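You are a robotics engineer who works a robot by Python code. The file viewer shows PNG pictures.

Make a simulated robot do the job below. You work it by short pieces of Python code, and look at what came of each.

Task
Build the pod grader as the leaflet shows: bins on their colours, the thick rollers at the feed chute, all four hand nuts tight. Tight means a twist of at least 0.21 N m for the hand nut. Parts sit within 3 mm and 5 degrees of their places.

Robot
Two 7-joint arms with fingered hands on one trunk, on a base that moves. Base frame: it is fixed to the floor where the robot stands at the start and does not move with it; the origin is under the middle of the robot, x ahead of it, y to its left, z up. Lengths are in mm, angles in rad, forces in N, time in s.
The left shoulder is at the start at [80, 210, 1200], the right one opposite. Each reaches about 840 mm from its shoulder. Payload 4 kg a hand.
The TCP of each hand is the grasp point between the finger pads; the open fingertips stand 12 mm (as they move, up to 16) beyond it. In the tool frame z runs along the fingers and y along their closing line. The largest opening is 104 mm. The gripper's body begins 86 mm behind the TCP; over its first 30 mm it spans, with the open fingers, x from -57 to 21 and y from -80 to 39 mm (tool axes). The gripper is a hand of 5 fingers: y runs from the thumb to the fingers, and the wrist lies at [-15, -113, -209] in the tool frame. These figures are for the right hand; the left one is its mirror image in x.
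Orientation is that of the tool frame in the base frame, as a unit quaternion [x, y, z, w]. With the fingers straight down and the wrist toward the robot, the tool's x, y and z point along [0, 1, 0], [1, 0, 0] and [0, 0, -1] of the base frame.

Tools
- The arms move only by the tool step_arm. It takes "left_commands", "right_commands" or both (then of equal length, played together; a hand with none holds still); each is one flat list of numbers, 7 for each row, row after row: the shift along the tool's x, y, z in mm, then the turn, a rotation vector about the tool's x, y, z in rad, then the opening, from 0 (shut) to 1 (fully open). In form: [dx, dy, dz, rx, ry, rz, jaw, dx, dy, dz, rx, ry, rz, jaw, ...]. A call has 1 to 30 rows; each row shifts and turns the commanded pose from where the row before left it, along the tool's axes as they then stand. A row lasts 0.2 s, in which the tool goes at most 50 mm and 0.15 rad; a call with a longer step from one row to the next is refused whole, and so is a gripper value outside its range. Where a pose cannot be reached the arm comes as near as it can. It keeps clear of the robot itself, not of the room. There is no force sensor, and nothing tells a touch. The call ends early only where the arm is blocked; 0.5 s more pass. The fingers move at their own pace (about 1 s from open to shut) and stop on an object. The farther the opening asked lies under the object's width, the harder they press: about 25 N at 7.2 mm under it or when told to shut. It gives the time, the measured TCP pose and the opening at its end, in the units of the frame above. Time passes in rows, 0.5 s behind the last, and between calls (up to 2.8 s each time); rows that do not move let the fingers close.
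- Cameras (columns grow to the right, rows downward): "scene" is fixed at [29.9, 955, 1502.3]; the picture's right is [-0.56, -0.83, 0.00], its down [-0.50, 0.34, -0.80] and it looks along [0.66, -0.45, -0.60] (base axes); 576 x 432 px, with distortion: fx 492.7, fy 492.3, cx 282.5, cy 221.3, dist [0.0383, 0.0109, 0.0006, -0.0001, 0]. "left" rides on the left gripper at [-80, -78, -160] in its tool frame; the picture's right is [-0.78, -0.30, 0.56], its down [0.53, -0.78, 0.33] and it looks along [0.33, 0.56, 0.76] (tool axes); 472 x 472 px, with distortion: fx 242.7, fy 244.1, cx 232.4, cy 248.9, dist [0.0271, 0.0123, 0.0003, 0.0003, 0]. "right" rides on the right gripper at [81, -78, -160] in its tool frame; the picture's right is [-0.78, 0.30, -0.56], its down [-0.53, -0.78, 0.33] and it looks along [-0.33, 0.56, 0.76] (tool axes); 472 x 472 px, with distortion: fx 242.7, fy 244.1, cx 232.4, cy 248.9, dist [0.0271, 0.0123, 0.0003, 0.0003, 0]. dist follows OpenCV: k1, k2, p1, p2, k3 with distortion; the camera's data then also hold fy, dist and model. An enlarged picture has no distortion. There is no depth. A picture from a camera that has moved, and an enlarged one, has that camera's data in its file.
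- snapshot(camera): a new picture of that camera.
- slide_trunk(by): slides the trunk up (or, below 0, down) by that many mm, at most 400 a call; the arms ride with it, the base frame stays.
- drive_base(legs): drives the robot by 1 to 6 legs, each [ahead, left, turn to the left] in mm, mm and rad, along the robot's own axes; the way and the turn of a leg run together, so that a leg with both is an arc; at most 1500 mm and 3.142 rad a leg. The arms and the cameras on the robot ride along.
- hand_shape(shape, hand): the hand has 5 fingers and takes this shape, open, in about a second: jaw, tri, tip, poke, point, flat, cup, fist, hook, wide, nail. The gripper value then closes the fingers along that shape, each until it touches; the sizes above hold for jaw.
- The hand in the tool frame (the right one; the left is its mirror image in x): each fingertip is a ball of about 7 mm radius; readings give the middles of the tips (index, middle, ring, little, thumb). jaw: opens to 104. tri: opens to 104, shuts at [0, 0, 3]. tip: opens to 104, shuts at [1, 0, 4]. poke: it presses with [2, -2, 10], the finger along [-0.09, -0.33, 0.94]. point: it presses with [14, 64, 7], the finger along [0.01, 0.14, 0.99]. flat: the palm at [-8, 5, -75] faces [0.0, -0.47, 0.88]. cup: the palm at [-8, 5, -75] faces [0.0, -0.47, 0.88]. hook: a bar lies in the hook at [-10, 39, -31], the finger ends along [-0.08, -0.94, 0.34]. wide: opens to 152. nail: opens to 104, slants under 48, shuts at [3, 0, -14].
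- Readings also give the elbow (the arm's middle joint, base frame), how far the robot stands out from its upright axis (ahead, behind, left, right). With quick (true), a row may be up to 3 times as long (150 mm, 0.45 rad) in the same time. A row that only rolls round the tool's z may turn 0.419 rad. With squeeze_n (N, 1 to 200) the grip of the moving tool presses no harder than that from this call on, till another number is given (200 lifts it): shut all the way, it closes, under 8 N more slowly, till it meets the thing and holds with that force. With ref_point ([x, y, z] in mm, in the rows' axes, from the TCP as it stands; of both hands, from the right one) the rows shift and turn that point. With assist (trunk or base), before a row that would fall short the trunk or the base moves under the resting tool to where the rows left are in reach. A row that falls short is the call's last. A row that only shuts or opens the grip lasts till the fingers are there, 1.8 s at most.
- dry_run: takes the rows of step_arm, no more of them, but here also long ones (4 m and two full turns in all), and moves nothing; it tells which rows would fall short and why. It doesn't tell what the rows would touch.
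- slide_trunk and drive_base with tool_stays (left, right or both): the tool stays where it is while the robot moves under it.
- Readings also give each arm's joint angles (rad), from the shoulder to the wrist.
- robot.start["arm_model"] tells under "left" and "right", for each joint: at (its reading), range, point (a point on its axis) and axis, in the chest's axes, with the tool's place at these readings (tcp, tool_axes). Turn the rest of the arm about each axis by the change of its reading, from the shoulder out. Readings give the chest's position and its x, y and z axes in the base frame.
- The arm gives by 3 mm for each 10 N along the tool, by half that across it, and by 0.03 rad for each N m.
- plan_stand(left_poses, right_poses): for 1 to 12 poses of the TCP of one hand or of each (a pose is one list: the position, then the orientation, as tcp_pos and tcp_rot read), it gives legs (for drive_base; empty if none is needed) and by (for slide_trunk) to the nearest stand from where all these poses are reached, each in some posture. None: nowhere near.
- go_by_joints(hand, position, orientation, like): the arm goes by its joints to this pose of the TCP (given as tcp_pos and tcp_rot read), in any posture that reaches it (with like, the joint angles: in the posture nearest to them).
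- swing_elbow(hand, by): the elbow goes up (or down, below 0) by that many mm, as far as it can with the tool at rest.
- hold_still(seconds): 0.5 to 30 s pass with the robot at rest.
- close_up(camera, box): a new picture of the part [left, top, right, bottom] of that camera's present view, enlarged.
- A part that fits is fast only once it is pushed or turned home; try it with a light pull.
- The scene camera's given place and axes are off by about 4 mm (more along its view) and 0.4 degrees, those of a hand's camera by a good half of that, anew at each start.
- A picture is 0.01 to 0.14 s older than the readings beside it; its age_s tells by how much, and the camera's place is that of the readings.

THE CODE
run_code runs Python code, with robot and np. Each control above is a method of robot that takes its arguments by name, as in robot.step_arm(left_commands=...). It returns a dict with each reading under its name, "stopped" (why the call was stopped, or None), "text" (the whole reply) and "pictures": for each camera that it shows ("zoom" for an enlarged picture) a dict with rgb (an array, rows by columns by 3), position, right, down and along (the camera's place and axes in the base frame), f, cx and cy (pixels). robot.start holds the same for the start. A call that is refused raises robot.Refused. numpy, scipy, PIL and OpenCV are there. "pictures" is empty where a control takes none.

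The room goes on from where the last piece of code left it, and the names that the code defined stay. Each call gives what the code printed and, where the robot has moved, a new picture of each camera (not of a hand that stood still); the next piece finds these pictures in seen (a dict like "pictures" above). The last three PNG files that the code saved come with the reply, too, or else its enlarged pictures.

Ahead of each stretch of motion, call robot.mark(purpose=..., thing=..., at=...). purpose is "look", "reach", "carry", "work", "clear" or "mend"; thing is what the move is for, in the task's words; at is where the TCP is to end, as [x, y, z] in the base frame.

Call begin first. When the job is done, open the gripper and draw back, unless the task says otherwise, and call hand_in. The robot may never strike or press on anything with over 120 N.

Request:
begin()

```text
The code runs in /workdir/runs/start0.
time: 0.0
left_tcp_pos: [383.0, 401.1, 1127.5]
left_tcp_rot: [0.707, 0.707, -0.002, 0.0]
left_finger_gap: 103.7
left_shape: jaw
left_fingertips: [[-6.7, 56.9, 2.9], [11.4, 58.4, 3.7], [26.7, 60.3, -0.1], [42.3, 57.9, -19.5], [0.1, -59.1, 1.3]]
left_joint angles: [1.314, 1.196, -0.532, 1.923, 1.225, -2.014, 0.162]
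left_elbow: [139.7, 474.6, 1073.5]
right_tcp_pos: [565.9, 32.8, 1111.3]
right_tcp_rot: [0.707, 0.707, -0.002, 0.0]
right_finger_gap: 103.6
right_shape: jaw
right_fingertips: [[5.4, 57.4, 2.7], [-10.6, 59.3, 4.3], [-28.2, 58.9, 0.4], [-42.9, 57.6, -19.2], [0.0, -58.9, 1.7]]
right_joint angles: [-0.595, 1.187, 0.077, 1.321, -0.412, -1.897, 0.29]
right_elbow: [300.8, -56.2, 1067.8]
trunk travel left (down, up): [-575.0, 265.0]
robot x, y, heading: [-0.2, 0.5, 0.006]
stands out: [642.0, 270.0, 544.0, 298.0]
chest position: [3.0, 1.8, 1199.6]
chest axes: [[1.0, 0.0, -0.0024], [0.0, 1.0, -0.0017], [0.0024, 0.0017, 1.0]]
at 0 s; pictures: scene, right, left
```

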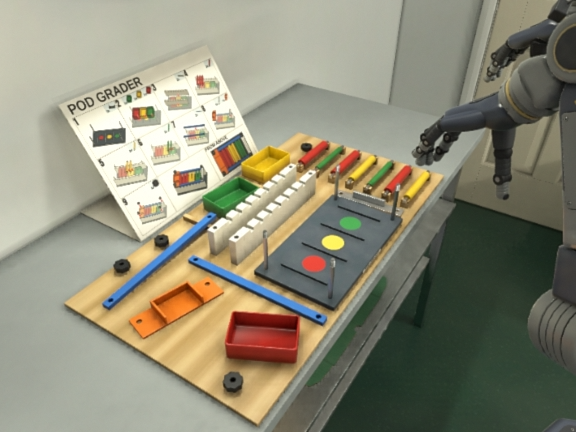

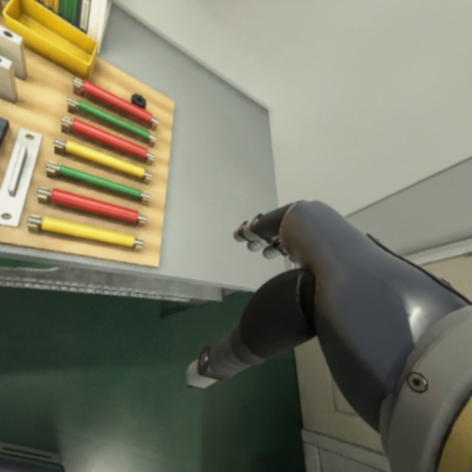

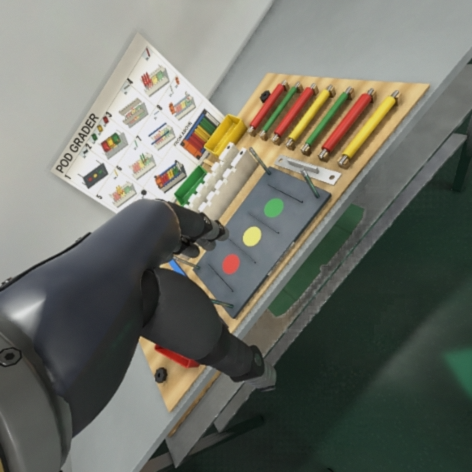

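```python
import os
print(robot.start.keys())
print(robot.start['pictures']['scene'].keys())
from PIL import Image
def save(p,name,scale=1):
    im=Image.fromarray(p['rgb'].astype(np.uint8))
    if scale!=1: im=im.resize((int(im.width*scale),int(im.height*scale)),Image.LANCZOS)
    im.save(name)
r=robot.close_up(camera='scene',box=[50,35,270,245])
print(r['text']); print(r['pictures']['zoom']['rgb'].shape)
print(robot.start['arm_model'])
```

```text
dict_keys(['stopped', 'text', 'time', 'left_tcp_pos', 'left_tcp_rot', 'left_finger_gap', 'left_shape', 'left_fingertips', 'left_joint angles', 'left_elbow', 'right_tcp_pos', 'right_tcp_rot', 'right_finger_gap', 'right_shape', 'right_fingertips', 'right_joint angles', 'right_elbow', 'trunk travel left (down, up)', 'robot x, y, heading', 'stands out', 'chest position', 'chest axes', 'pictures', 'arm_model'])
dict_keys(['position', 'right', 'down', 'along', 'f', 'cx', 'cy', 'fy', 'dist', 'model', 'age_s', 'rgb'])
2.08 times; it has an f, cx and cy of its own
(435, 576, 3)
{'left': {'at': [1.31371, 1.1952, -0.53215, 1.92388, 1.22522, -2.01359, 0.16179], 'range': [[-1.8675, 1.8675], [-1.15192, 2.16421], [-2.56563, 2.56563], [0.03491, 2.56563], [-2.86234, 2.86234], [-2.00713, 2.00713], [-3.00197, 3.00197]], 'point': [[76.9, 207.8, 70.6], [77.1, 207.9, 0.6], [98.5, 289.0, -32.2], [137.0, 474.5, -124.8], [172.0, 442.3, -39.1], [264.2, 412.4, 140.4], [306.4, 412.5, 84.6]], 'axis': [[-0.0024, -0.0017, 1.0], [0.9671, -0.2543, 0.0019], [-0.2374, -0.9004, 0.3646], [0.7872, -0.3983, -0.4708], [-0.452, 0.1469, -0.8799], [-0.1282, -0.9868, -0.0989], [-0.604, -0.0014, 0.797]], 'slides': [False, False, False, False, False, False, False], 'tcp': [378.2, 397.7, -68.5], 'tool_axes': [[-0.0003, 1.0, 0.0016], [1.0, 0.0003, 0.0027], [0.0027, 0.0016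, -1.0]]}, 'right': {'at': [-0.59586, 1.187, 0.0761, 1.32034, -0.41242, -1.89717, 0.29007], 'range': [[-1.8675, 1.8675], [-1.15192, 2.16421], [-2.56563, 2.56563], [0.03491, 2.56563], [-2.86234, 2.86234], [-2.00713, 2.00713], [-3.00197, 3.00197]], 'point': [[76.9, -212.2, 69.9], [77.1, -212.1, -0.1], [146.3, -165.2, -33.5], [300.6, -58.6, -130.1], [338.2, -42.1, -41.1], [446.1, 12.9, 123.1], [488.5, 12.9, 67.4]], 'axis': [[0.0024, 0.0017, -1.0], [0.5613, -0.8276, -0.0001], [0.7683, 0.5211, -0.3717], [0.5363, -0.8411, -0.0706], [0.5289, 0.2696, 0.8047], [0.2276, -0.9585, 0.1716], [0.6049, 0.0011, -0.7963]], 'slides': [False, False, False, False, False, False, False], 'tcp': [560.4, 28.2, -85.7], 'tool_axes': [[0.0002, 1.0, 0.0016], [1.0, -0.0002, 0.0038], [0.0038, 0.0016, -1.0]]}}
at 0 s; pictures: 002_zoom.png
```

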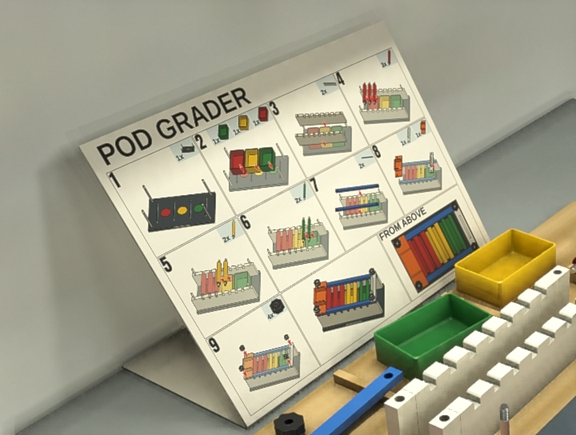

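```python
def zoom(cam,box,name=None):
    r=robot.close_up(camera=cam,box=[float(b) for b in box])
    p=r['pictures']['zoom']
    if name: save(p,name)
    return p
z1=zoom('scene',[65,85,161,157],'a1.png')
z2=zoom('scene',[135,50,231,122],'a2.png')
z3=zoom('scene',[90,135,186,207],'a3.png')
```

```text
at 0 s; pictures: a1.png, a2.png, a3.png
```

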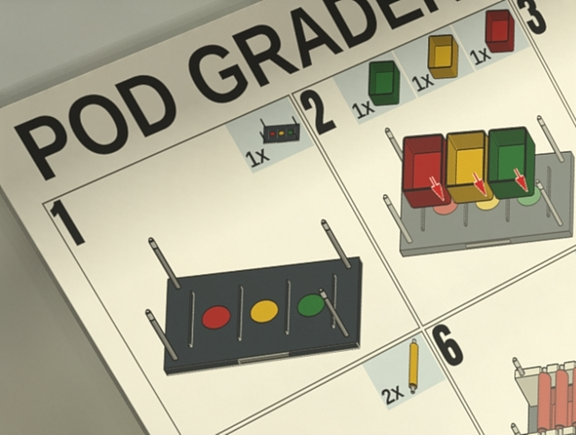

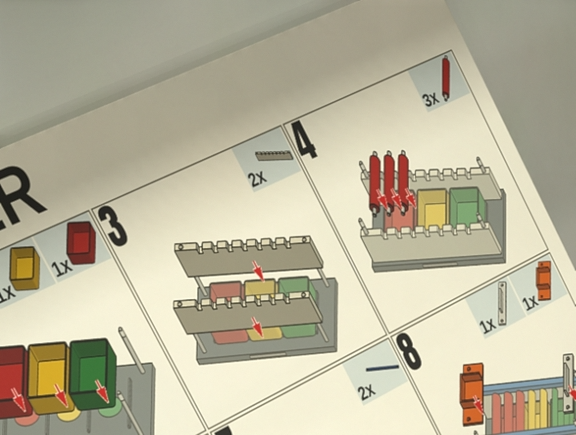

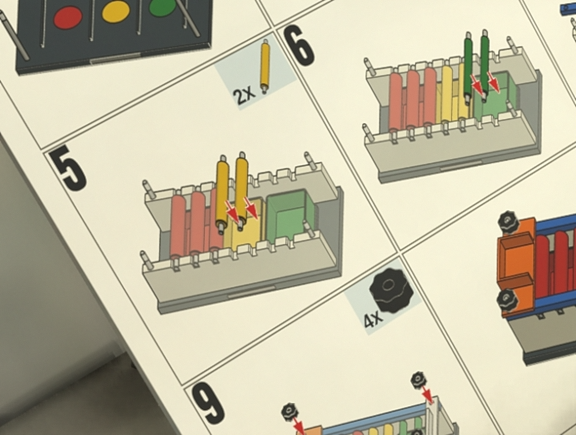

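```python
z1=zoom('scene',[150,95,246,167],'a1.png')
z2=zoom('scene',[160,125,256,197],'a2.png')
z3=zoom('scene',[115,165,211,237],'a3.png')
```

```text
at 0 s; pictures: a1.png, a2.png, a3.png
```

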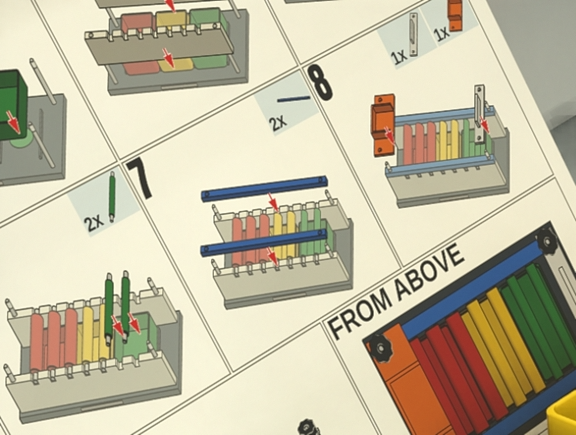

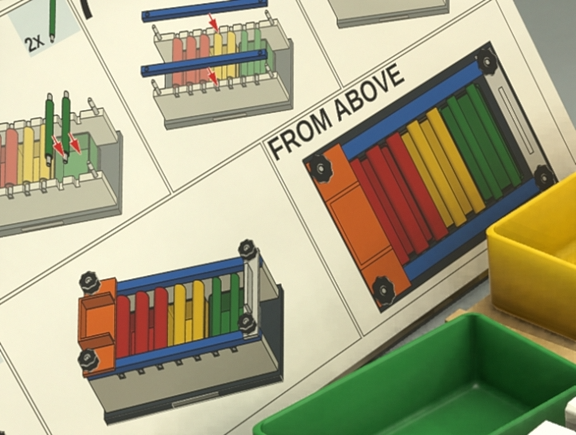

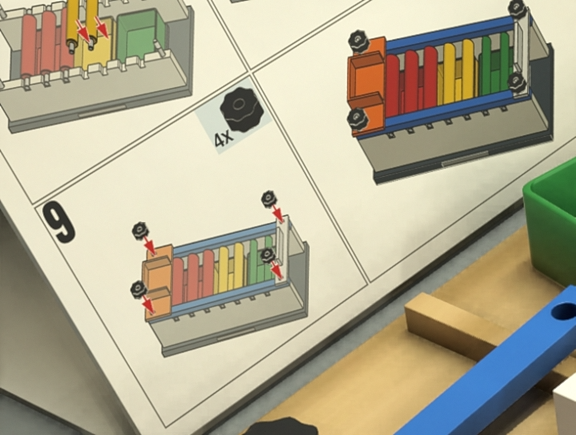

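```python
z1=zoom('scene',[240,170,420,320],'a1.png')
z2=zoom('scene',[280,125,440,225],'a2.png')
z3=zoom('scene',[90,205,260,345],'a3.png')
```

```text
at 0 s; pictures: a1.png, a2.png, a3.png
```

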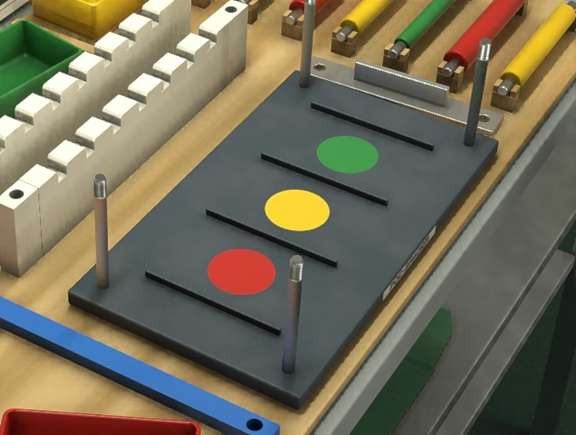

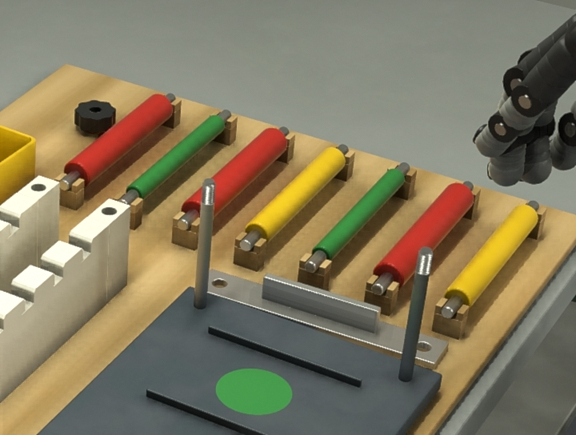

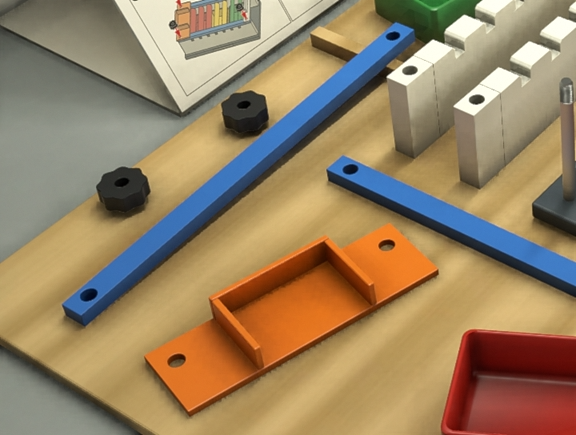

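```python
z1=zoom('scene',[190,135,340,275],'a1.png')
z2=zoom('scene',[180,245,340,405],'a2.png')
z3=zoom('right',[0,50,190,270],'a3.png')
```

```text
at 0 s; pictures: a1.png, a2.png, a3.png
```

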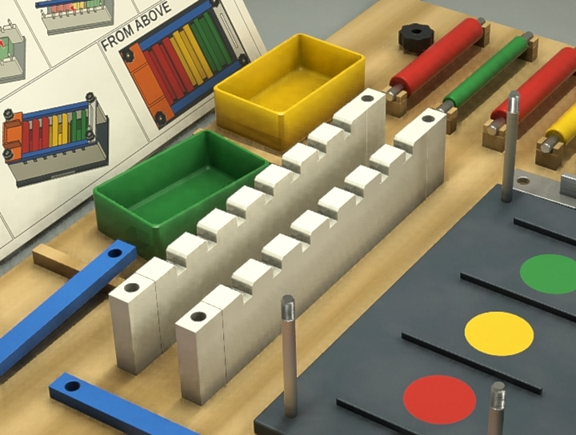

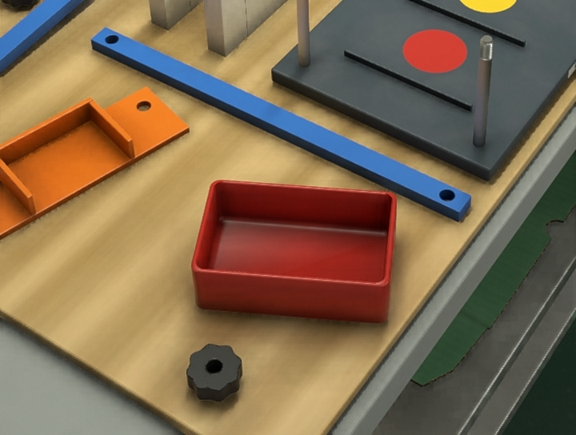

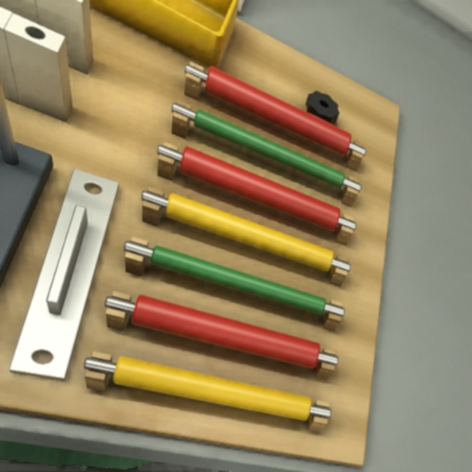

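```python
import cv2, pickle
from scipy.spatial.transform import Rotation as Rot
from scipy.optimize import least_squares
from PIL import ImageDraw
np.set_printoptions(precision=2,suppress=True,linewidth=160)
def camR(p): return np.array([p['right'],p['down'],p['along']],float)
def Kof(p): return np.array([[p['f'],0,p['cx']],[0,p.get('fy',p['f']) or p['f'],p['cy']],[0,0,1.]])
def distof(p):
    d=p.get('dist',None)
    return np.zeros(5) if d is None else np.array(d,float)
def ray(p,uv):
    n=cv2.undistortPoints(np.array([[uv]],float),Kof(p),distof(p))[0,0]
    d=camR(p).T@np.array([n[0],n[1],1.]); return np.array(p['position'],float),d/np.linalg.norm(d)
def proj(p,X):
    X=np.atleast_2d(np.array(X,float)); c=(X-np.array(p['position']))@camR(p).T
    uv,_=cv2.projectPoints(c,np.zeros(3),np.zeros(3),Kof(p),distof(p)); return uv[:,0,:]
def onz(p,uv,z):
    o,d=ray(p,uv); return o+d*(z-o[2])/d[2]
def tri(obs):
    A=np.zeros((3,3));b=np.zeros(3);R=[]
    for p,uv in obs:
        o,d=ray(p,uv);M=np.eye(3)-np.outer(d,d);A+=M;b+=M@o;R.append((o,M))
    X=np.linalg.solve(A,b); return X,[float(np.linalg.norm(M@(X-o))) for o,M in R]
S0=robot.start['pictures']
for k in S0: print(k,{a:b for a,b in S0[k].items() if a!='rgb'})
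zl1=zoom('left',[180,140,350,320],'a1.png')
zl2=zoom('left',[240,70,410,200],'a2.png')
zl3=zoom('left',[50,30,250,230],'a3.png')
print({a:b for a,b in zl1.items() if a!='rgb'})
```

```text
scene {'position': array([  29.9,  955. , 1502.3]), 'right': array([-0.56, -0.83,  0.  ]), 'down': array([-0.5 ,  0.34, -0.8 ]), 'along': array([ 0.66, -0.45, -0.6 ]), 'f': 492.7, 'cx': 282.5, 'cy': 221.3, 'fy': 492.3, 'dist': array([ 0.04,  0.01,  0.  , -0.  ,  0.  ]), 'model': 'radial', 'age_s': 0.028}
right {'position': array([ 489.2,  112.7, 1269.8]), 'right': array([ 0.3 , -0.78,  0.56]), 'down': array([-0.78, -0.54, -0.33]), 'along': array([ 0.55, -0.34, -0.76]), 'f': 242.7, 'cx': 232.4, 'cy': 248.9, 'fy': 244.1, 'dist': array([0.03, 0.01, 0.  , 0.  , 0.  ]), 'model': 'radial', 'age_s': 0.04}
left {'position': array([ 305.8,  322.3, 1287.9]), 'right': array([-0.3 , -0.78, -0.56]), 'down': array([-0.78,  0.53, -0.33]), 'along': array([ 0.55,  0.33, -0.76]), 'f': 242.7, 'cx': 232.4, 'cy': 248.9, 'fy': 244.1, 'dist': array([0.03, 0.01, 0.  , 0.  , 0.  ]), 'model': 'radial', 'age_s': 0.024}
{'position': array([ 305.8,  322.3, 1287.9]), 'right': array([-0.3 , -0.78, -0.56]), 'down': array([-0.78,  0.53, -0.33]), 'along': array([ 0.55,  0.33, -0.76]), 'f': 643.3, 'cx': 150.6, 'cy': 285.1, 'age_s': 0.024}
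at 0 s; pictures: a1.png, a2.png, a3.png
```

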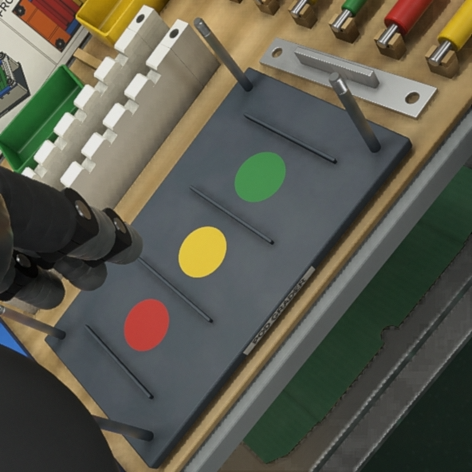

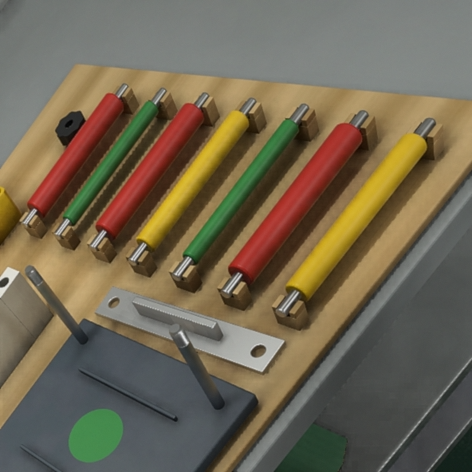

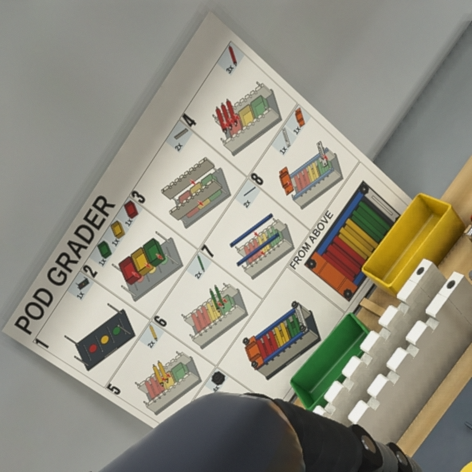

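```python
np.set_printoptions(precision=4,suppress=True,linewidth=160)
print(S0['scene']['right'],S0['scene']['dist'],S0['left']['along'])
np.set_printoptions(precision=1,suppress=True,linewidth=160)
zs1=zoom('scene',[240,170,420,320]); zs2=zoom('scene',[280,125,440,225]); zs3=zoom('scene',[90,205,260,345])
zs4=zoom('scene',[190,135,340,275]); zs5=zoom('scene',[180,245,340,405]); zr1=zoom('right',[0,50,190,270])
print('green',tri([(zs1,(347.5,154.5)),(zl1,(260,177))]))
print('yellow',tri([(zs1,(297,210)),(zl1,(202.5,251.5))]))
print('red',tri([(zs1,(241,271.5)),(zl1,(146.5,324.5))]))
print('post far right top',tri([(zs2,(208,183)),(zl1,(198,22))]))
print('post near right top',tri([(zs2,(425,251)),(zl1,(335,77))]))
print('post near right base',tri([(zs1,(470,143)),(zl1,(374,148))]))
print('post far right base',tri([(zs1,(304,83)),(zl1,(247,87))]))
print('post near left base',tri([(zs1,(289,371)),(zl1,(149,436))]))
print('post far left base',tri([(zs1,(103,286)),(zl1,(61,334))]))
print('endbar hole far',tri([(zs2,(219,283)),(zl1,(276,51)),(zr1,(93,188))]))
print('endbar hole near',tri([(zs2,(424,346)),(zl1,(412,98)),(zr1,(42,357))]))
print('board corner far',tri([(zs2,(66,65)),(zl2,(76,65)),(zr1,(399,104))]))
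print('nut',tri([(zs2,(95,110)),(zl2,(68,123)),(zr1,(323,103))]))
print('comb hole',tri([(zs2,(109,211)),(zl1,(174,33)),(zr1,(33,32))]))
```

```text
[-0.5607 -0.828   0.    ] [ 0.0383  0.0109  0.0006 -0.0001  0.    ] [ 0.5532  0.3341 -0.7631]
green (array([627.7, 379.4, 880.4]), [0.014408945045964253, 0.014408945045968923])
yellow (array([600. , 448. , 879.6]), [0.14424771931645747, 0.14424771931636332])
red (array([571.7, 517.2, 879. ]), [0.1190763937298628, 0.11907639372990828])
post far right top (array([714. , 350.4, 967.2]), [0.4437084020071076, 0.44370840200722644])
post near right top (array([588.7, 298.3, 967.9]), [0.2890791581668141, 0.28907915816707824])
post near right base (array([586.5, 299.6, 883.4]), [0.601109835346026, 0.6011098353460508])
post far right base (array([712.1, 351.3, 883.8]), [0.0810188550623523, 0.08101885506247146])
post near left base (array([485.7, 546.7, 878.7]), [1.0602967477898075, 1.0602967477898118])
post far left base (array([611.5, 598.9, 879.6]), [1.4235314779635815, 1.423531477963675])
endbar hole far (array([738.3, 314. , 869.5]), [0.6783189729081749, 2.084254069489031, 1.7218987405592578])
endbar hole near (array([614.8, 256.1, 870.1]), [1.2701452294933326, 2.121464475163213, 1.2960972778577222])
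board corner far (array([1045.9,  213.7,  864.8]), [1.2158114309047183, 1.789224435137186, 1.3403883592539145])
nut (array([950.2, 256.4, 881.3]), [0.923710494251792, 2.038710913899304, 2.2255689917783057])
comb hole (array([777.1, 374.5, 923.7]), [0.8980864276850933, 1.6886609058590583, 1.7011166562156492])
at 0 s; pictures: 021_zoom.png, 022_zoom.png, 023_zoom.png
```

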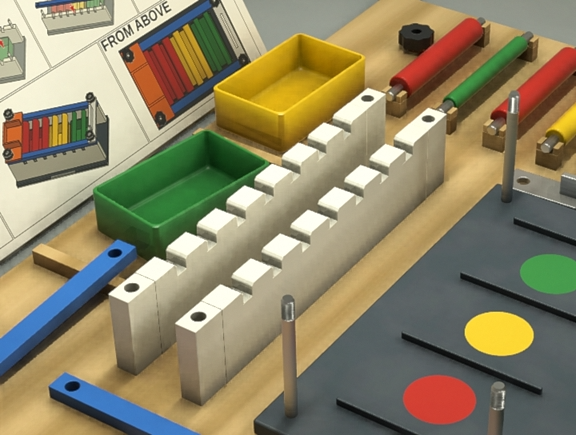

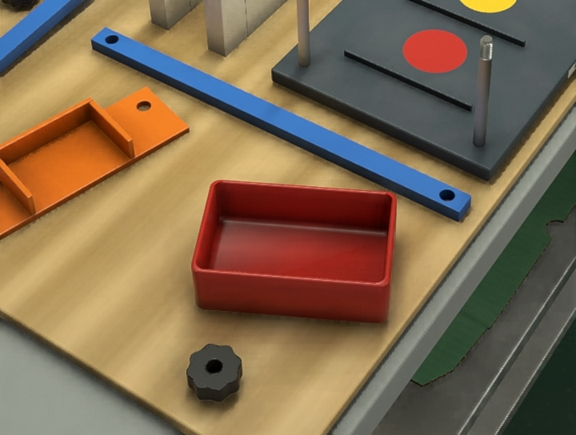

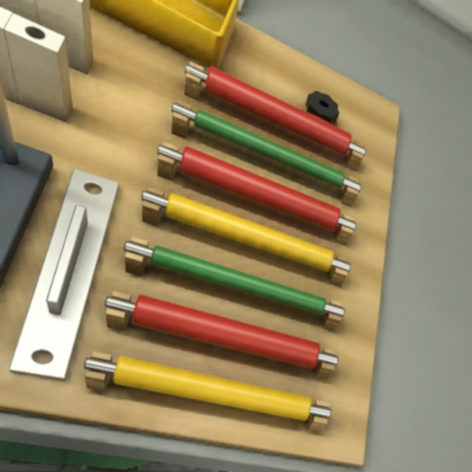

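```python
th0=np.arctan2(0.376,0.926)
class TF: pass
T0=np.array([600.,448.]); 
def t2b(a,b,z=0):
    c,s=np.cos(th0),np.sin(th0); return np.array([T0[0]+c*a-s*b,T0[1]+s*a+c*b,z])
def b2t(X):
    c,s=np.cos(th0),np.sin(th0); d=np.array(X[:2])-T0; return np.array([c*d[0]+s*d[1],-s*d[0]+c*d[1]]+list(X[2:]))
def ortho(pics,z,arange,brange,res=1.0,name=None,grid=50):
    # rows: a decreasing downward (far at top); cols: b decreasing to the right
    A=np.arange(arange[1],arange[0],-res);B=np.arange(brange[1],brange[0],-res)
    AA,BB=np.meshgrid(A,B,indexing='ij'); c,s=np.cos(th0),np.sin(th0)
    X=np.stack([T0[0]+c*AA-s*BB,T0[1]+s*AA+c*BB,np.full_like(AA,z,dtype=float)],-1).reshape(-1,3)
    out=np.zeros(AA.shape+(3,),np.uint8)
    for p in pics:
        cc=(X-np.array(p['position']))@camR(p).T
        x=cc[:,0]/cc[:,2];y=cc[:,1]/cc[:,2];d=distof(p);r2=x*x+y*y;k=1+d[0]*r2+d[1]*r2*r2
        xd=x*k+2*d[2]*x*y+d[3]*(r2+2*x*x);yd=y*k+d[2]*(r2+2*y*y)+2*d[3]*x*y;K=Kof(p)
        u=(K[0,0]*xd+K[0,2]).reshape(AA.shape).astype(np.float32);v=(K[1,1]*yd+K[1,2]).reshape(AA.shape).astype(np.float32)
        im=cv2.remap(p['rgb'].astype(np.uint8),u,v,cv2.INTER_CUBIC);h,w=p['rgb'].shape[:2]
        m=(u>=1)&(u<w-2)&(v>=1)&(v<h-2)&(cc[:,2].reshape(AA.shape)>0);out[m]=im[m]
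    im=Image.fromarray(out);dr=ImageDraw.Draw(im,'RGBA')
    if grid:
        for a in np.arange(np.ceil(arange[0]/grid)*grid,arange[1],grid):
            y=(arange[1]-a)/res;dr.line([(0,y),(im.width,y)],fill=(0,255,255,70));dr.text((2,y),str(int(a)),fill=(255,0,255,255))
        for b in np.arange(np.ceil(brange[0]/grid)*grid,brange[1],grid):
            x=(brange[1]-b)/res;dr.line([(x,0),(x,im.height)],fill=(0,255,255,70));dr.text((x+2,2),str(int(b)),fill=(255,0,255,255))
    if name: im.save(name)
    return out
tiles=[]
for x0 in range(50,450,130):
    for y0 in range(120,432,100):
        tiles.append(zoom('scene',[x0,min(y0,324),x0+144,min(y0,324)+108]))
_=ortho(tiles,866,(-150,400),(-450,450),0.75,'a1.png')
```

```text
Traceback (most recent call last):
  File "code8", line 33, in <module>
    tiles.append(zoom('scene',[x0,min(y0,324),x0+144,min(y0,324)+108]))
                 ~~~~^^^^^^^^^^^^^^^^^^^^^^^^^^^^^^^^^^^^^^^^^^^^^^^^^
  File "code2", line 3, in zoom
    r=robot.close_up(camera=cam,box=[float(b) for b in box])
Refused: 584.0 is not a number from 0 to 576
at 0 s; pictures: 033_zoom.png, 034_zoom.png, 035_zoom.png
```

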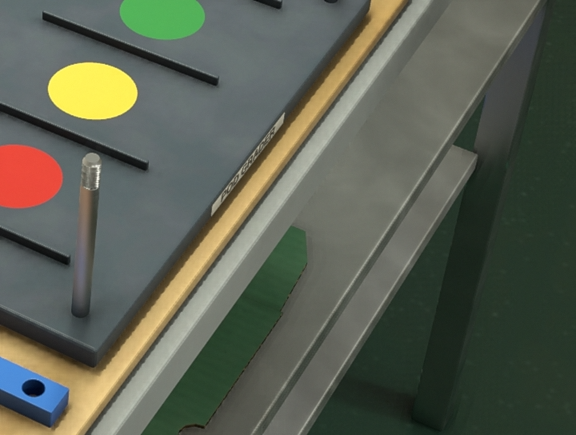

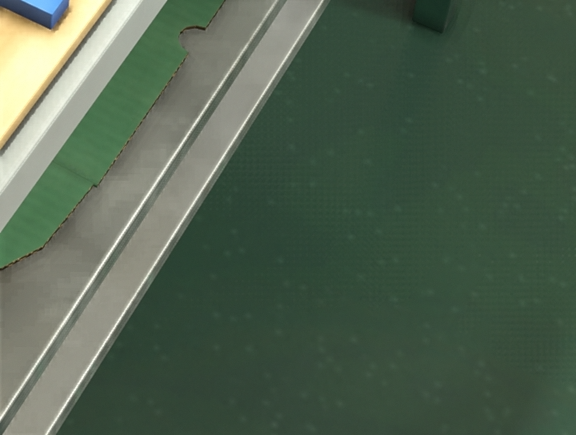

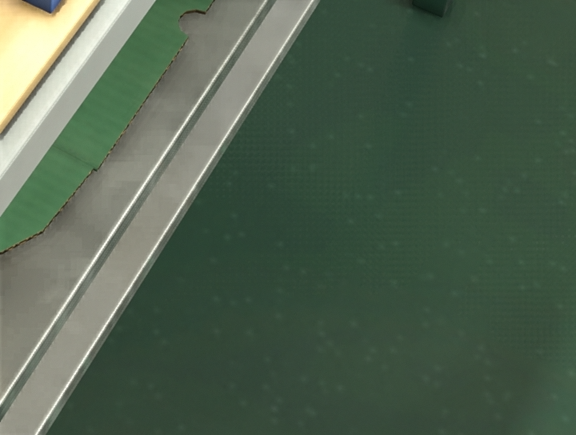

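```python
_=ortho([S0['scene']]+tiles,866,(-150,400),(-450,450),0.75,'a1.png')
```

```text
at 0 s; pictures: a1.png
```

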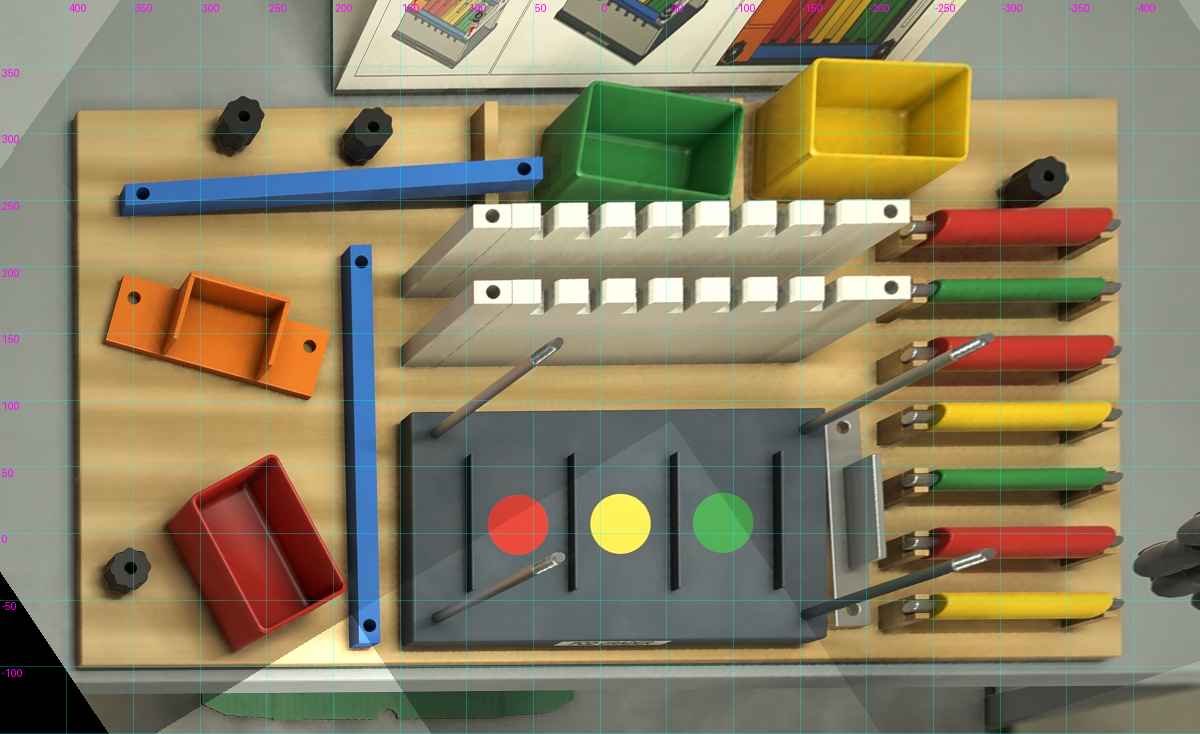

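```python
AM=robot.start['arm_model']
def rotm(ax,a):
    ax=np.array(ax,float);ax=ax/np.linalg.norm(ax);K=np.array([[0,-ax[2],ax[1]],[ax[2],0,-ax[0]],[-ax[1],ax[0],0]])
    return np.eye(3)+np.sin(a)*K+(1-np.cos(a))*K@K
def fk(hand,q,full=False):
    m=AM[hand];R=np.eye(3);t=np.zeros(3);pts=[];axs=[]
    for i in range(7):
        p=np.array(m['point'][i]);a=np.array(m['axis'][i]);pts.append(R@p+t);axs.append(R@a)
        Ri=rotm(a,q[i]-m['at'][i]);t=t+R@(p-Ri@p);R=R@Ri
    P=R@np.array(m['tcp'])+t;RR=R@np.array(m['tool_axes']).T
    return (P,RR,np.array(pts),np.array(axs)) if full else (P,RR)
def ik(hand,P,R,q0,it=60,marg=0.03):
    rg=np.array(AM[hand]['range']);q=np.array(q0,float);lo=rg[:,0]+marg;hi=rg[:,1]-marg;q=np.clip(q,lo,hi)
    for _ in range(it):
        p,r,pts,axs=fk(hand,q,True)
        e=np.r_[(P-p)/300,Rot.from_matrix(R@r.T).as_rotvec()]
        if np.linalg.norm(e)<1e-3: return q,True
        J=np.r_[np.cross(axs,p-pts).T/300,axs.T];free=np.ones(7,bool)
        for k in range(3):
            Jf=J*free;dq=Jf.T@np.linalg.solve(Jf@Jf.T+1e-3*np.eye(6),e)
            bad=((q<=lo+1e-6)&(dq<0))|((q>=hi-1e-6)&(dq>0))
            if not bad.any():break
            free&=~bad
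        dq*=min(1,0.4/max(1e-9,np.abs(dq).max()));q=np.clip(q+dq,lo,hi)
    return q,False
def Rdown(yaw):  # yaw: heading of the tool's y axis
    c,s=np.cos(yaw),np.sin(yaw);return np.array([[-s,c,0],[c,s,0],[0,0,-1.]]).T
def yawrange(hand,Pc):
    q,ok=ik(hand,Pc,Rdown(0),AM[hand]['at'],200)
    if not ok: return None
    out=[]
    for sg in(-1,1):
        qq=q.copy();y=0
        while abs(y)<4:
            q2,ok=ik(hand,Pc,Rdown(y+sg*0.1),qq)
            if not ok:break
            qq=q2;y+=sg*0.1
        out.append(int(np.degrees(y)))
    return out
for dz in(-300,-400):
    print('dz',dz)
    for x in(400,500,600,700,780):
        print(x,[yawrange('right',np.array([x,y,dz],float)) for y in(300,150,0,-150,-300)])
z=zoom('scene',[195,135,300,220],'a1.png');zb=z
z=zoom('scene',[215,295,315,370],'a2.png');zrb=z
z=zoom('right',[0,380,200,472],'a3.png')
```

```text
dz -300
400 [[-22, 126], [-108, 194], [-166, 229], [-206, 229], [-229, 206]]
500 [[0, 85], [-68, 131], [-143, 194], [-183, 206], [-200, 183]]
600 [None, [-34, 85], [-80, 108], [-120, 114], [-131, 97]]
700 [None, None, [-34, 57], [-68, 63], [-80, 45]]
780 [None, None, None, [-5, 0], None]
dz -400
400 [[-11, 114], [-85, 171], [-160, 229], [-200, 229], [-223, 206]]
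500 [None, [-51, 120], [-120, 160], [-171, 194], [-189, 171]]
600 [None, [-17, 74], [-68, 97], [-103, 103], [-120, 85]]
700 [None, None, [-22, 45], [-51, 51], [-63, 34]]
780 [None, None, None, None, None]
at 0 s; pictures: a1.png, a2.png, a3.png
```

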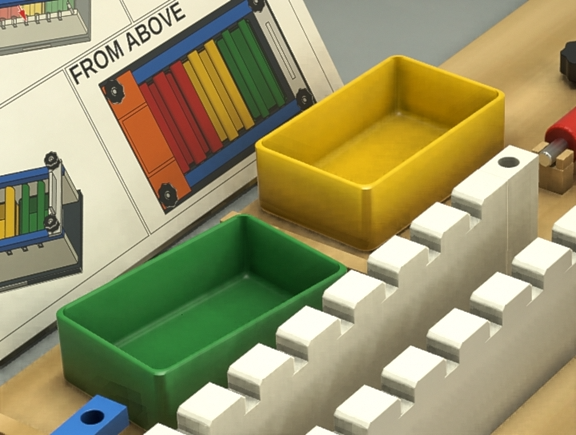

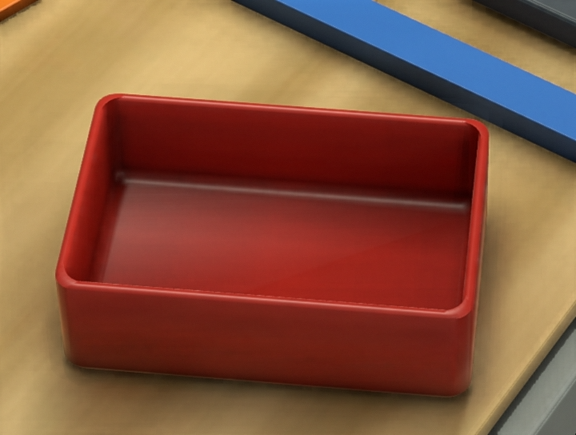

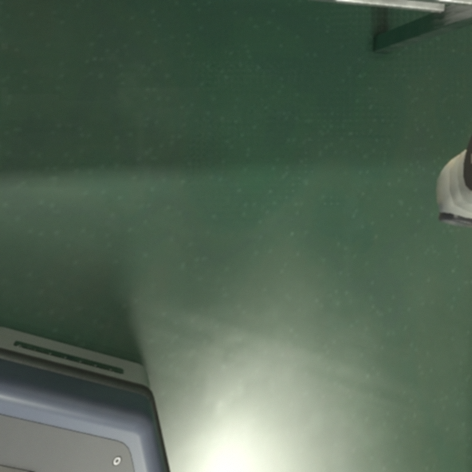

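```python
for zz in(50,100,200,300): print(zz,onz(z,(145,367),zz),onz(z,(0,327),zz))
def fit_h(p,top,bot,zb):
    # height of a vertical edge whose foot is at z=zb
    F=onz(p,bot,zb);o,d=ray(p,top);t=((F[:2]-o[:2])@d[:2])/(d[:2]@d[:2]);return (o+t*d)[2]-zb
print('bin h',fit_h(zrb,(466,315),(463,394),866),fit_h(zrb,(62,283),(70,363),866),fit_h(zb,(365,190),(367,248),866))
for nm,p,cs in[('red',zrb,[(98,92),(491,119),(474,321),(52,286)]),('yel',zb,[(398,52),(510,93),(365,192),(251,145)]),('grn',zb,[(242,211),(352,268),(159,379),(51,315)])]:
    C=np.array([b2t(onz(p,c,902)) for c in cs]);print(nm,C[:,:2].tolist(),np.linalg.norm(C-np.roll(C,1,0),axis=1),C.mean(0))
print('comb h',fit_h(zs4,(193,332),(200,404),866),fit_h(zs4,(129,303),(135,374),866))
for uv in[(132,287),(367,98),(198,316.5),(428,118.5)]: print(b2t(onz(zs4,uv,924)))
print('table edge',b2t(onz(S0['scene'],(262,428),856)),b2t(onz(S0['scene'],(283,410),856)),b2t(onz(S0['scene'],(450,185),856)))
print('robot',b2t([0,0,0]),b2t([29.9,955,1502]))
z=zoom('scene',[400,100,576,432],'a1.png')
```

```text
50 [251.4 -99.4  50. ] [253.1  95.7  50. ]
100 [261.2 -90.7 100. ] [262.8  96.4 100. ]
200 [280.7 -73.3 200. ] [282.1  97.8 200. ]
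300 [300.2 -55.9 300. ] [301.5  99.2 300. ]
bin h 33.14821732566077 33.523194453822384 31.504127643152742
red [[39.142252015525216, 269.4314809896568], [-58.64962953489669, 216.1633172010394], [-92.10738166184882, 277.71391494876], [6.464839016995768, 329.9983091375427]] [ 68.8 111.4  70.1 111.6] [-26.3 273.3 902. ]
yel [[312.4182331919315, -225.16770705263554], [243.62100426307043, -221.39168768174312], [248.54422229063235, -107.97380969234732], [317.391954209208, -112.48025483308022]] [112.8  68.9 113.5  69. ] [ 280.5 -166.8  902. ]
grn [[284.9761261622854, -63.94499641220076], [216.42430544288362, -53.486924079174706], [233.3519057481495, 57.548290771185535], [300.97220758443444, 46.84186912107795]] [111.9  69.3 112.3  68.5] [258.9  -3.3 902. ]
comb h 57.58181268629869 57.055250649813956
[185.9 135.4 924. ]
[ 189.3 -135.6  924. ]
[134.1 135.6 924. ]
[ 137.1 -135.9  924. ]
table edge [-103.2  385.6  856. ] [-112.4  346.6  856. ] [-114.6 -372.1  856. ]
robot [-724.5 -189.4    0. ] [-337.5  684.2 1502. ]
at 0 s; pictures: a1.png
```

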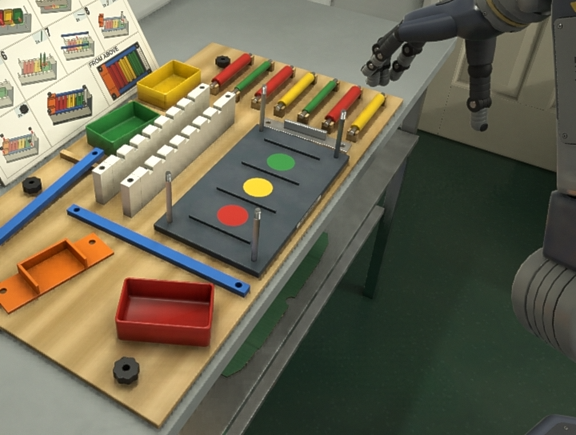

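```python
from scipy import ndimage as ndi
CORR={'scene':np.zeros(6),'left':np.zeros(6),'right':np.zeros(6)}   # camera-frame shift (mm) and turn (rad)
SIZE={'scene':(576,432),'left':(472,472),'right':(472,472)}
def fixp(p,corr=None):
    c=CORR[p['cam']] if corr is None else corr
    R=np.array(p['R0']);q=dict(p)
    q['position']=p['P0']+R.T@c[:3];R2=Rot.from_rotvec(c[3:]).as_matrix()@R
    q['right'],q['down'],q['along']=R2;return q
VIEW=[0]
def tag(p,cam):
    p=dict(p);p['cam']=cam;R=camR(p);U,_,Vt=np.linalg.svd(R);p['R0']=U@Vt;p['P0']=np.array(p['position'],float);p['view']=VIEW[0];return fixp(p)
CUR={}
def snap(cam):
    CUR[cam]=tag(robot.snapshot(camera=cam)['pictures'][cam],cam);return CUR[cam]
def newview():
    VIEW[0]+=1
    for c in SIZE: snap(c)
def zoom(cam,box,name=None):
    p=tag(robot.close_up(camera=cam,box=[float(b) for b in box])['pictures']['zoom'],cam)
    if name: save(p,name)
    return p
def zoomat(cam,X,mag=6,name=None):
    p=fixp(CUR[cam]);W,H=SIZE[cam]
    if (np.array(X)-p['position'])@p['along']<20: return None
    u,v=proj(p,X)[0];w=W/mag/2;h=H/mag/2
    if not(0<u<W and 0<v<H): return None
    u=np.clip(u,w,W-w);v=np.clip(v,h,H-h)
    return zoom(cam,[u-w,v-h,u+w,v+h],name)
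def samp(p,X):
    sh=X.shape[:-1];uv=proj(p,X.reshape(-1,3));im=p['rgb'].astype(float)
    o=np.stack([ndi.map_coordinates(im[...,k],[uv[:,1],uv[:,0]],order=1,mode='nearest') for k in range(3)],-1)
    return o.reshape(sh+(3,))
def patch(p,C,half,n=120):
    g=np.linspace(half,-half,n);A,B=np.meshgrid(g,g,indexing='ij');c,s=np.cos(th0),np.sin(th0)
    return samp(p,np.stack([C[0]+c*A-s*B,C[1]+s*A+c*B,np.full_like(A,C[2])],-1))
def circfit(p,C,r,search=5):
    C=np.array(C,float);half=r+search+3;n=int(2*half/ (r/25));n=min(n,260);P=patch(p,C,half,n);st=2*half/(n-1)
    G=np.sqrt(sum(ndi.gaussian_filter(P[...,k],1.2,order=(1,0))**2+ndi.gaussian_filter(P[...,k],1.2,order=(0,1))**2 for k in range(3)))
    G=np.sqrt(G);m=int(r/st)+3;yy,xx=np.mgrid[-m:m+1,-m:m+1];ker=np.exp(-(np.hypot(xx,yy)-r/st)**2/3)
    sc=cv2.filter2D(G,-1,ker);yy,xx=np.mgrid[:n,:n];sc[np.hypot(yy-(n-1)/2,xx-(n-1)/2)*st>search]=0
    i,j=np.unravel_index(sc.argmax(),sc.shape);a=half-i*st;b=half-j*st;c,s=np.cos(th0),np.sin(th0)
    c0=C+[c*a-s*b,s*a+c*b,0];rr=r
    for w in(0.25*r if r<8 else 2.0,0.8 if r<8 else 1.2):
        an=np.linspace(0,2*np.pi,72,endpoint=False);D=np.stack([np.cos(an),np.sin(an),0*an],-1);t=np.linspace(rr-w,rr+w,41)
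        S=samp(p,c0+D[:,None,:]*t[None,:,None]);g=np.linalg.norm(ndi.gaussian_filter1d(S,3,axis=1,order=1,mode='nearest'),axis=-1)
        k=g.argmax(1);E=c0+D*t[k][:,None];wt=g.max(1);wt=np.minimum(wt/np.median(wt),1)
        f=least_squares(lambda x:wt*(np.hypot(E[:,0]-x[0],E[:,1]-x[1])-x[2]),[c0[0],c0[1],rr],loss='cauchy',f_scale=0.15)
        c0=np.array([f.x[0],f.x[1],C[2]]);rr=f.x[2];q=np.median(np.abs(f.fun))
    return c0,rr,q
def montage(ims,name,cols=6,sz=160):
    rows=(len(ims)+cols-1)//cols;M=Image.new('RGB',(cols*sz,max(1,rows)*sz))
    for i,(im,t) in enumerate(ims):
        im=im.resize((sz,sz));ImageDraw.Draw(im).text((2,2),t,fill=(255,0,255));M.paste(im,((i%cols)*sz,(i//cols)*sz))
    M.save(name)
LM={'dotR':(t2b(0,75,880),22),'dotY':(t2b(0,0,880),22),'dotG':(t2b(0,-75,880),22),
 'cFL':(t2b(186,135.4,923),4.8),'cFR':(t2b(189,-135.6,923),4.8),'cNL':(t2b(134,135.6,923),4.8),'cNR':(t2b(137,-136,923),4.8),
 'eF':(np.array([738.3,314,869.5]),4.8),'eN':(np.array([614.8,256.1,870]),4.8),
 'b1F':(onz(zs3,(350,169.5),876),4.8),'b1N':(onz(zs5,(447,195),876),4.8),'b2L':(onz(zs3,(88,295),877),4.8),'b2R':(onz(zs3,(393,36),886),4.8),
 'chL':(onz(zs3,(177,360),870),4.8),'chR':(onz(zs3,(387,245),870),4.8)}
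OBS=[];PEND=[]
def measure(cams,names,search=5,name='a1.png'):
    PEND.clear();ims=[]
    for cam in cams:
        for nm in names:
            C,r=LM[nm];d=np.linalg.norm(C-CUR[cam]['position']);mag=min(6,SIZE[cam][1]/(CUR[cam]['f']/d*2*(r+search+6)))
            p=zoomat(cam,C,max(mag,1))
            if p is None: continue
            c,rr,q=circfit(p,C,r,search);h=r*1.8;P=Image.fromarray(np.clip(patch(p,c,h,160),0,255).astype(np.uint8))
            k=rr/h*79.5;ImageDraw.Draw(P).ellipse([79.5-k,79.5-k,79.5+k,79.5+k],outline=(0,255,0))
            ims.append((P,'%d %s %s r%.1f q%.2f'%(len(PEND),cam[0],nm,rr,q)))
            PEND.append(dict(nm=nm,p={k:v for k,v in p.items() if k!='rgb'},uv=proj(p,c)[0],q=q,r=rr,c=c))
    montage(ims,name,cols=7)
newview()
measure(['scene','left','right'],list(LM))
```

```text
at 0 s; pictures: a1.png
```

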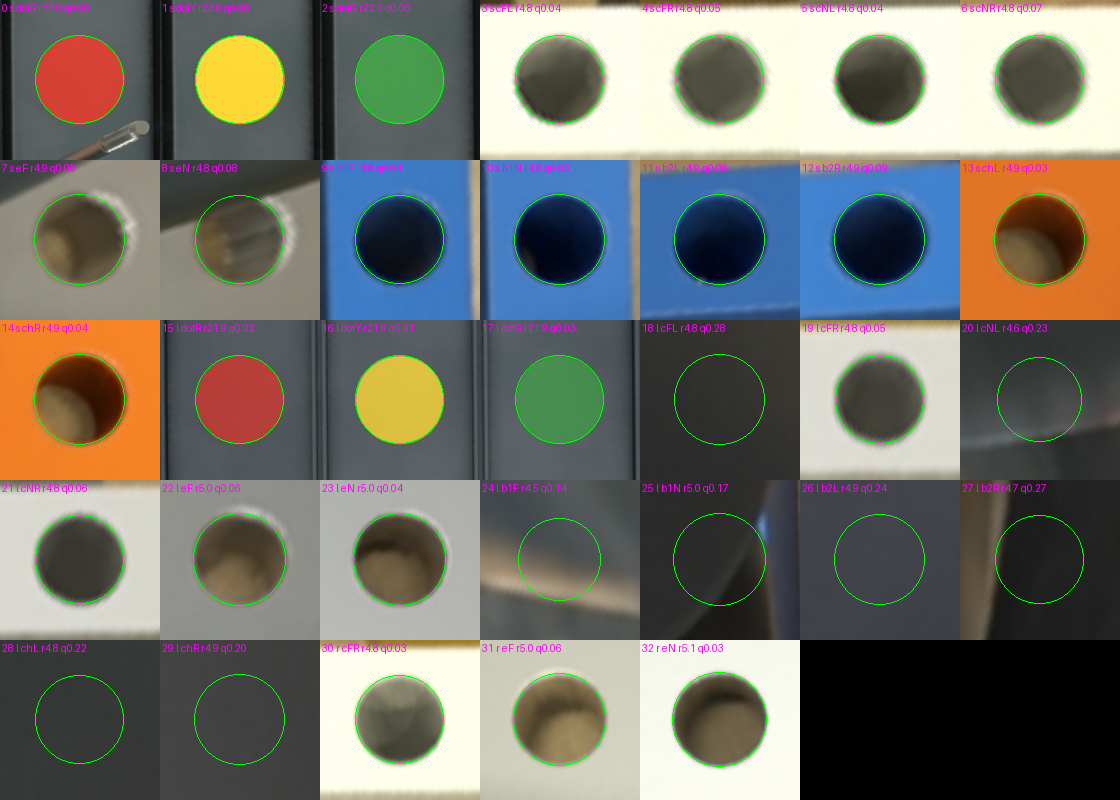

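```python
def accept(qmax=0.1,skip=()):
    n=0
    for i,o in enumerate(PEND):
        if o['q']<qmax and i not in skip: OBS.append(o);n+=1
    PEND.clear();return n
accept()
SAMEZ=[['dotR','dotY','dotG'],['cFL','cFR','cNL','cNR'],['eF','eN'],['b1F','b1N'],['chL','chR']]
VERT=[]
def fproj(p,X,corr,pose=None):
    R=p['R0'];P=p['P0']
    if pose is not None: P=P+pose[:3];R=R@Rot.from_rotvec(pose[3:]).as_matrix()
    c=Rot.from_rotvec(corr[3:]).as_matrix()@(R@(X-P)-corr[:3]);return c
def bundle(verbose=True,sp=0.3,sr=0.0012):
    names=sorted({o['nm'] for o in OBS});cams=list(CORR);vs=sorted({(o['p']['cam'],o['p']['view']) for o in OBS if o['p']['cam']!='scene'})
    for o in OBS:
        if 'n' not in o: o['n']=cv2.undistortPoints(np.array([[o['uv']]],float),Kof(o['p']),distof(o['p']))[0,0]
    x0=np.r_[np.concatenate([CORR[c] for c in cams]),np.concatenate([LM[n][0] for n in names]),np.zeros(6*len(vs))];L0=np.array([LM[n][0] for n in names])
    ci=np.array([cams.index(o['p']['cam']) for o in OBS]);li=np.array([names.index(o['nm']) for o in OBS])
    vi=np.array([vs.index((o['p']['cam'],o['p']['view'])) if o['p']['cam']!='scene' else len(vs) for o in OBS])
    R0=np.array([o['p']['R0'] for o in OBS]);P0=np.array([o['p']['P0'] for o in OBS]);N=np.array([o['n'] for o in OBS]);W=np.array([o.get('sig',0.15) for o in OBS])
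    def parts(x): return x[:18].reshape(3,6),x[18:18+3*len(names)].reshape(-1,3),np.r_[x[18+3*len(names):].reshape(-1,6),np.zeros((1,6))]
    def ob(x):
        C,L,V=parts(x);d=Rot.from_rotvec(V[vi,3:]).apply(L[li]-P0-V[vi,:3]);c=Rot.from_rotvec(C[ci,3:]).apply(np.einsum('nij,nj->ni',R0,d)-C[ci,:3])
        return c[:,:2]-N*c[:,2:3]
    def res(x):
        C,L,V=parts(x);r=[(ob(x)/W[:,None]).ravel()]
        r+=[C[0]/[3,3,5,.005,.005,.005],C[1]/[1.5,1.5,2.5,.003,.003,.003],C[2]/[1.5,1.5,2.5,.003,.003,.003],(V[:-1]/[sp,sp,sp,sr,sr,sr]).ravel(),((L-L0)/30).ravel()]
        for g in SAMEZ:
            zz=np.array([L[names.index(n),2] for n in g if n in names])
            if len(zz)>1:r.append((zz-zz.mean())/0.1)
        for f in VERT: r.append(np.atleast_1d(f(dict(zip(names,L)))))
        return np.concatenate(r)
    f=least_squares(res,x0,x_scale='jac');C,L,V=parts(f.x)
    for c,k in zip(cams,C):CORR[c]=k
    for n,l in zip(names,L):LM[n]=(l,LM[n][1])
    e=np.linalg.norm(ob(f.x),axis=1)
    for c in CUR: CUR[c]=fixp(CUR[c])
    if verbose:
        for c in cams:print(c,CORR[c][:3],np.degrees(CORR[c][3:]).round(2).tolist())
        print('res rms %.2f max %.2f'%(np.sqrt((e**2).mean()),e.max()),OBS[e.argmax()]['nm'],OBS[e.argmax()]['p']['cam'],'pose',np.abs(V[:,:3]).max().round(2),np.abs(V[:,3:]).max().round(4))
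    return V
bundle()
for n in LM: print(n,b2t(LM[n][0]))
for dz in(-150,-220):
    print('dz',dz)
    for x in(370,440,510,600,720):
        print(x,[yawrange('right',np.array([x,y,dz],float)) for y in(270,135,0,-135,-300)])
```

```text
scene [-1.1 -0.1  2.2] [0.14, 0.1, -0.1]
left [0.2 0.1 2. ] [0.01, -0.05, -0.03]
right [ 0.6  0.4 -2.5] [-0.12, 0.03, 0.05]
res rms 0.02 max 0.06 dotY scene pose 0.03 0.0003
dotR [  2.6  75.4 875.5]
dotY [  3.1   0.4 875.5]
dotG [  3.7 -74.6 875.5]
cFL [188.6 137.1 921.2]
cFR [ 191.  -133.1  921.2]
cNL [136.7 136.6 921.2]
cNR [ 139.1 -133.5  921.2]
eF [  79.5 -174.7  866.2]
eN [ -56.3 -182.1  866.2]
b1F [196.7 189.8 875. ]
b1N [-71.2 184.  875. ]
b2L [245.9 351.3 876.8]
b2R [255.5  79.9 884.6]
chL [175.1 354.  869.4]
chR [138.9 223.9 869.4]
dz -150
370 [[-45, 148], [-103, 183], [-160, 171], [-200, 131], [-229, 103]]
440 [[-34, 126], [-85, 166], [-148, 183], [-183, 148], [-206, 126]]
510 [[-17, 97], [-68, 131], [-114, 160], [-148, 148], [-171, 126]]
600 [None, [-40, 91], [-85, 114], [-114, 120], [-131, 97]]
720 [None, None, [-28, 51], [-57, 57], [-68, 40]]
dz -220
370 [[-45, 148], [-126, 229], [-171, 171], [-206, 131], [-229, 103]]
440 [[-34, 126], [-97, 177], [-160, 229], [-189, 223], [-217, 126]]
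510 [[-17, 97], [-74, 137], [-126, 171], [-171, 200], [-194, 177]]
600 [None, [-40, 91], [-85, 114], [-120, 120], [-137, 103]]
720 [None, None, [-28, 51], [-57, 57], [-74, 40]]
at 0 s; pictures: none, as the robot has not moved
```

```python
ST={}
def upd(r,show=True):
    for k,v in r.items():
        if k not in('pictures','text'): ST[k]=v
    if r.get('stopped'): print('STOPPED',r['stopped'])
    return r
def pose(h): return np.array(ST[h+'_tcp_pos'],float),Rot.from_quat(ST[h+'_tcp_rot']).as_matrix()
upd(robot.start)
tgt=t2b(-437,0)[:2];x,y,h=ST['robot x, y, heading'];w=th0+0.008-h
d=tgt-[x,y];d=np.array([[np.cos(h),np.sin(h)],[-np.sin(h),np.cos(h)]])@d
V=np.array([[np.sin(w)/w,-(1-np.cos(w))/w],[(1-np.cos(w))/w,np.sin(w)/w]]);v=np.linalg.solve(V,d);print(v,w)
robot.mark(purpose='reach',thing='stand before the pod grader parts',at=[float(k) for k in t2b(129,33,1111)])
r=upd(robot.drive_base(legs=[[float(v[0]),float(v[1]),float(w)]]));print(r['text'])
print(b2t(list(ST['robot x, y, heading'][:2])+[0]))
```

```text
[249.2 240.2] 0.38770885711708947
time: 2.8
left_tcp_pos: [396.1, 795.5, 1127.5]
left_tcp_rot: [0.557, 0.83, -0.002, 0.0]
left_finger_gap: 103.7
left_shape: jaw
left_fingertips: [[-6.7, 56.9, 2.9], [11.4, 58.4, 3.7], [26.7, 60.3, -0.1], [42.3, 57.9, -19.5], [0.1, -59.1, 1.3]]
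left_joint angles: [1.312, 1.196, -0.532, 1.923, 1.225, -2.014, 0.164]
left_elbow: [139.1, 769.0, 1073.5]
right_tcp_pos: [702.5, 522.5, 1111.9]
right_tcp_rot: [0.558, 0.83, -0.002, 0.001]
right_finger_gap: 103.6
right_shape: jaw
right_fingertips: [[5.4, 57.4, 2.7], [-10.6, 59.3, 4.3], [-28.2, 58.9, 0.4], [-42.9, 57.6, -19.2], [0.0, -58.9, 1.7]]
right_joint angles: [-0.597, 1.189, 0.075, 1.321, -0.414, -1.899, 0.29]
right_elbow: [492.4, 342.8, 1069.4]
trunk travel left (down, up): [-575.0, 265.0]
robot x, y, heading: [191.8, 279.5, 0.387]
stands out: [641.0, 270.0, 544.0, 298.0]
chest position: [194.1, 282.9, 1199.5]
chest axes: [[0.9262, 0.3769, -0.0024], [-0.3769, 0.9262, -0.0018], [0.0015, 0.0026, 1.0]]
[-441.6   -2.5    0. ]
at 3 s; pictures: scene, right, left
```

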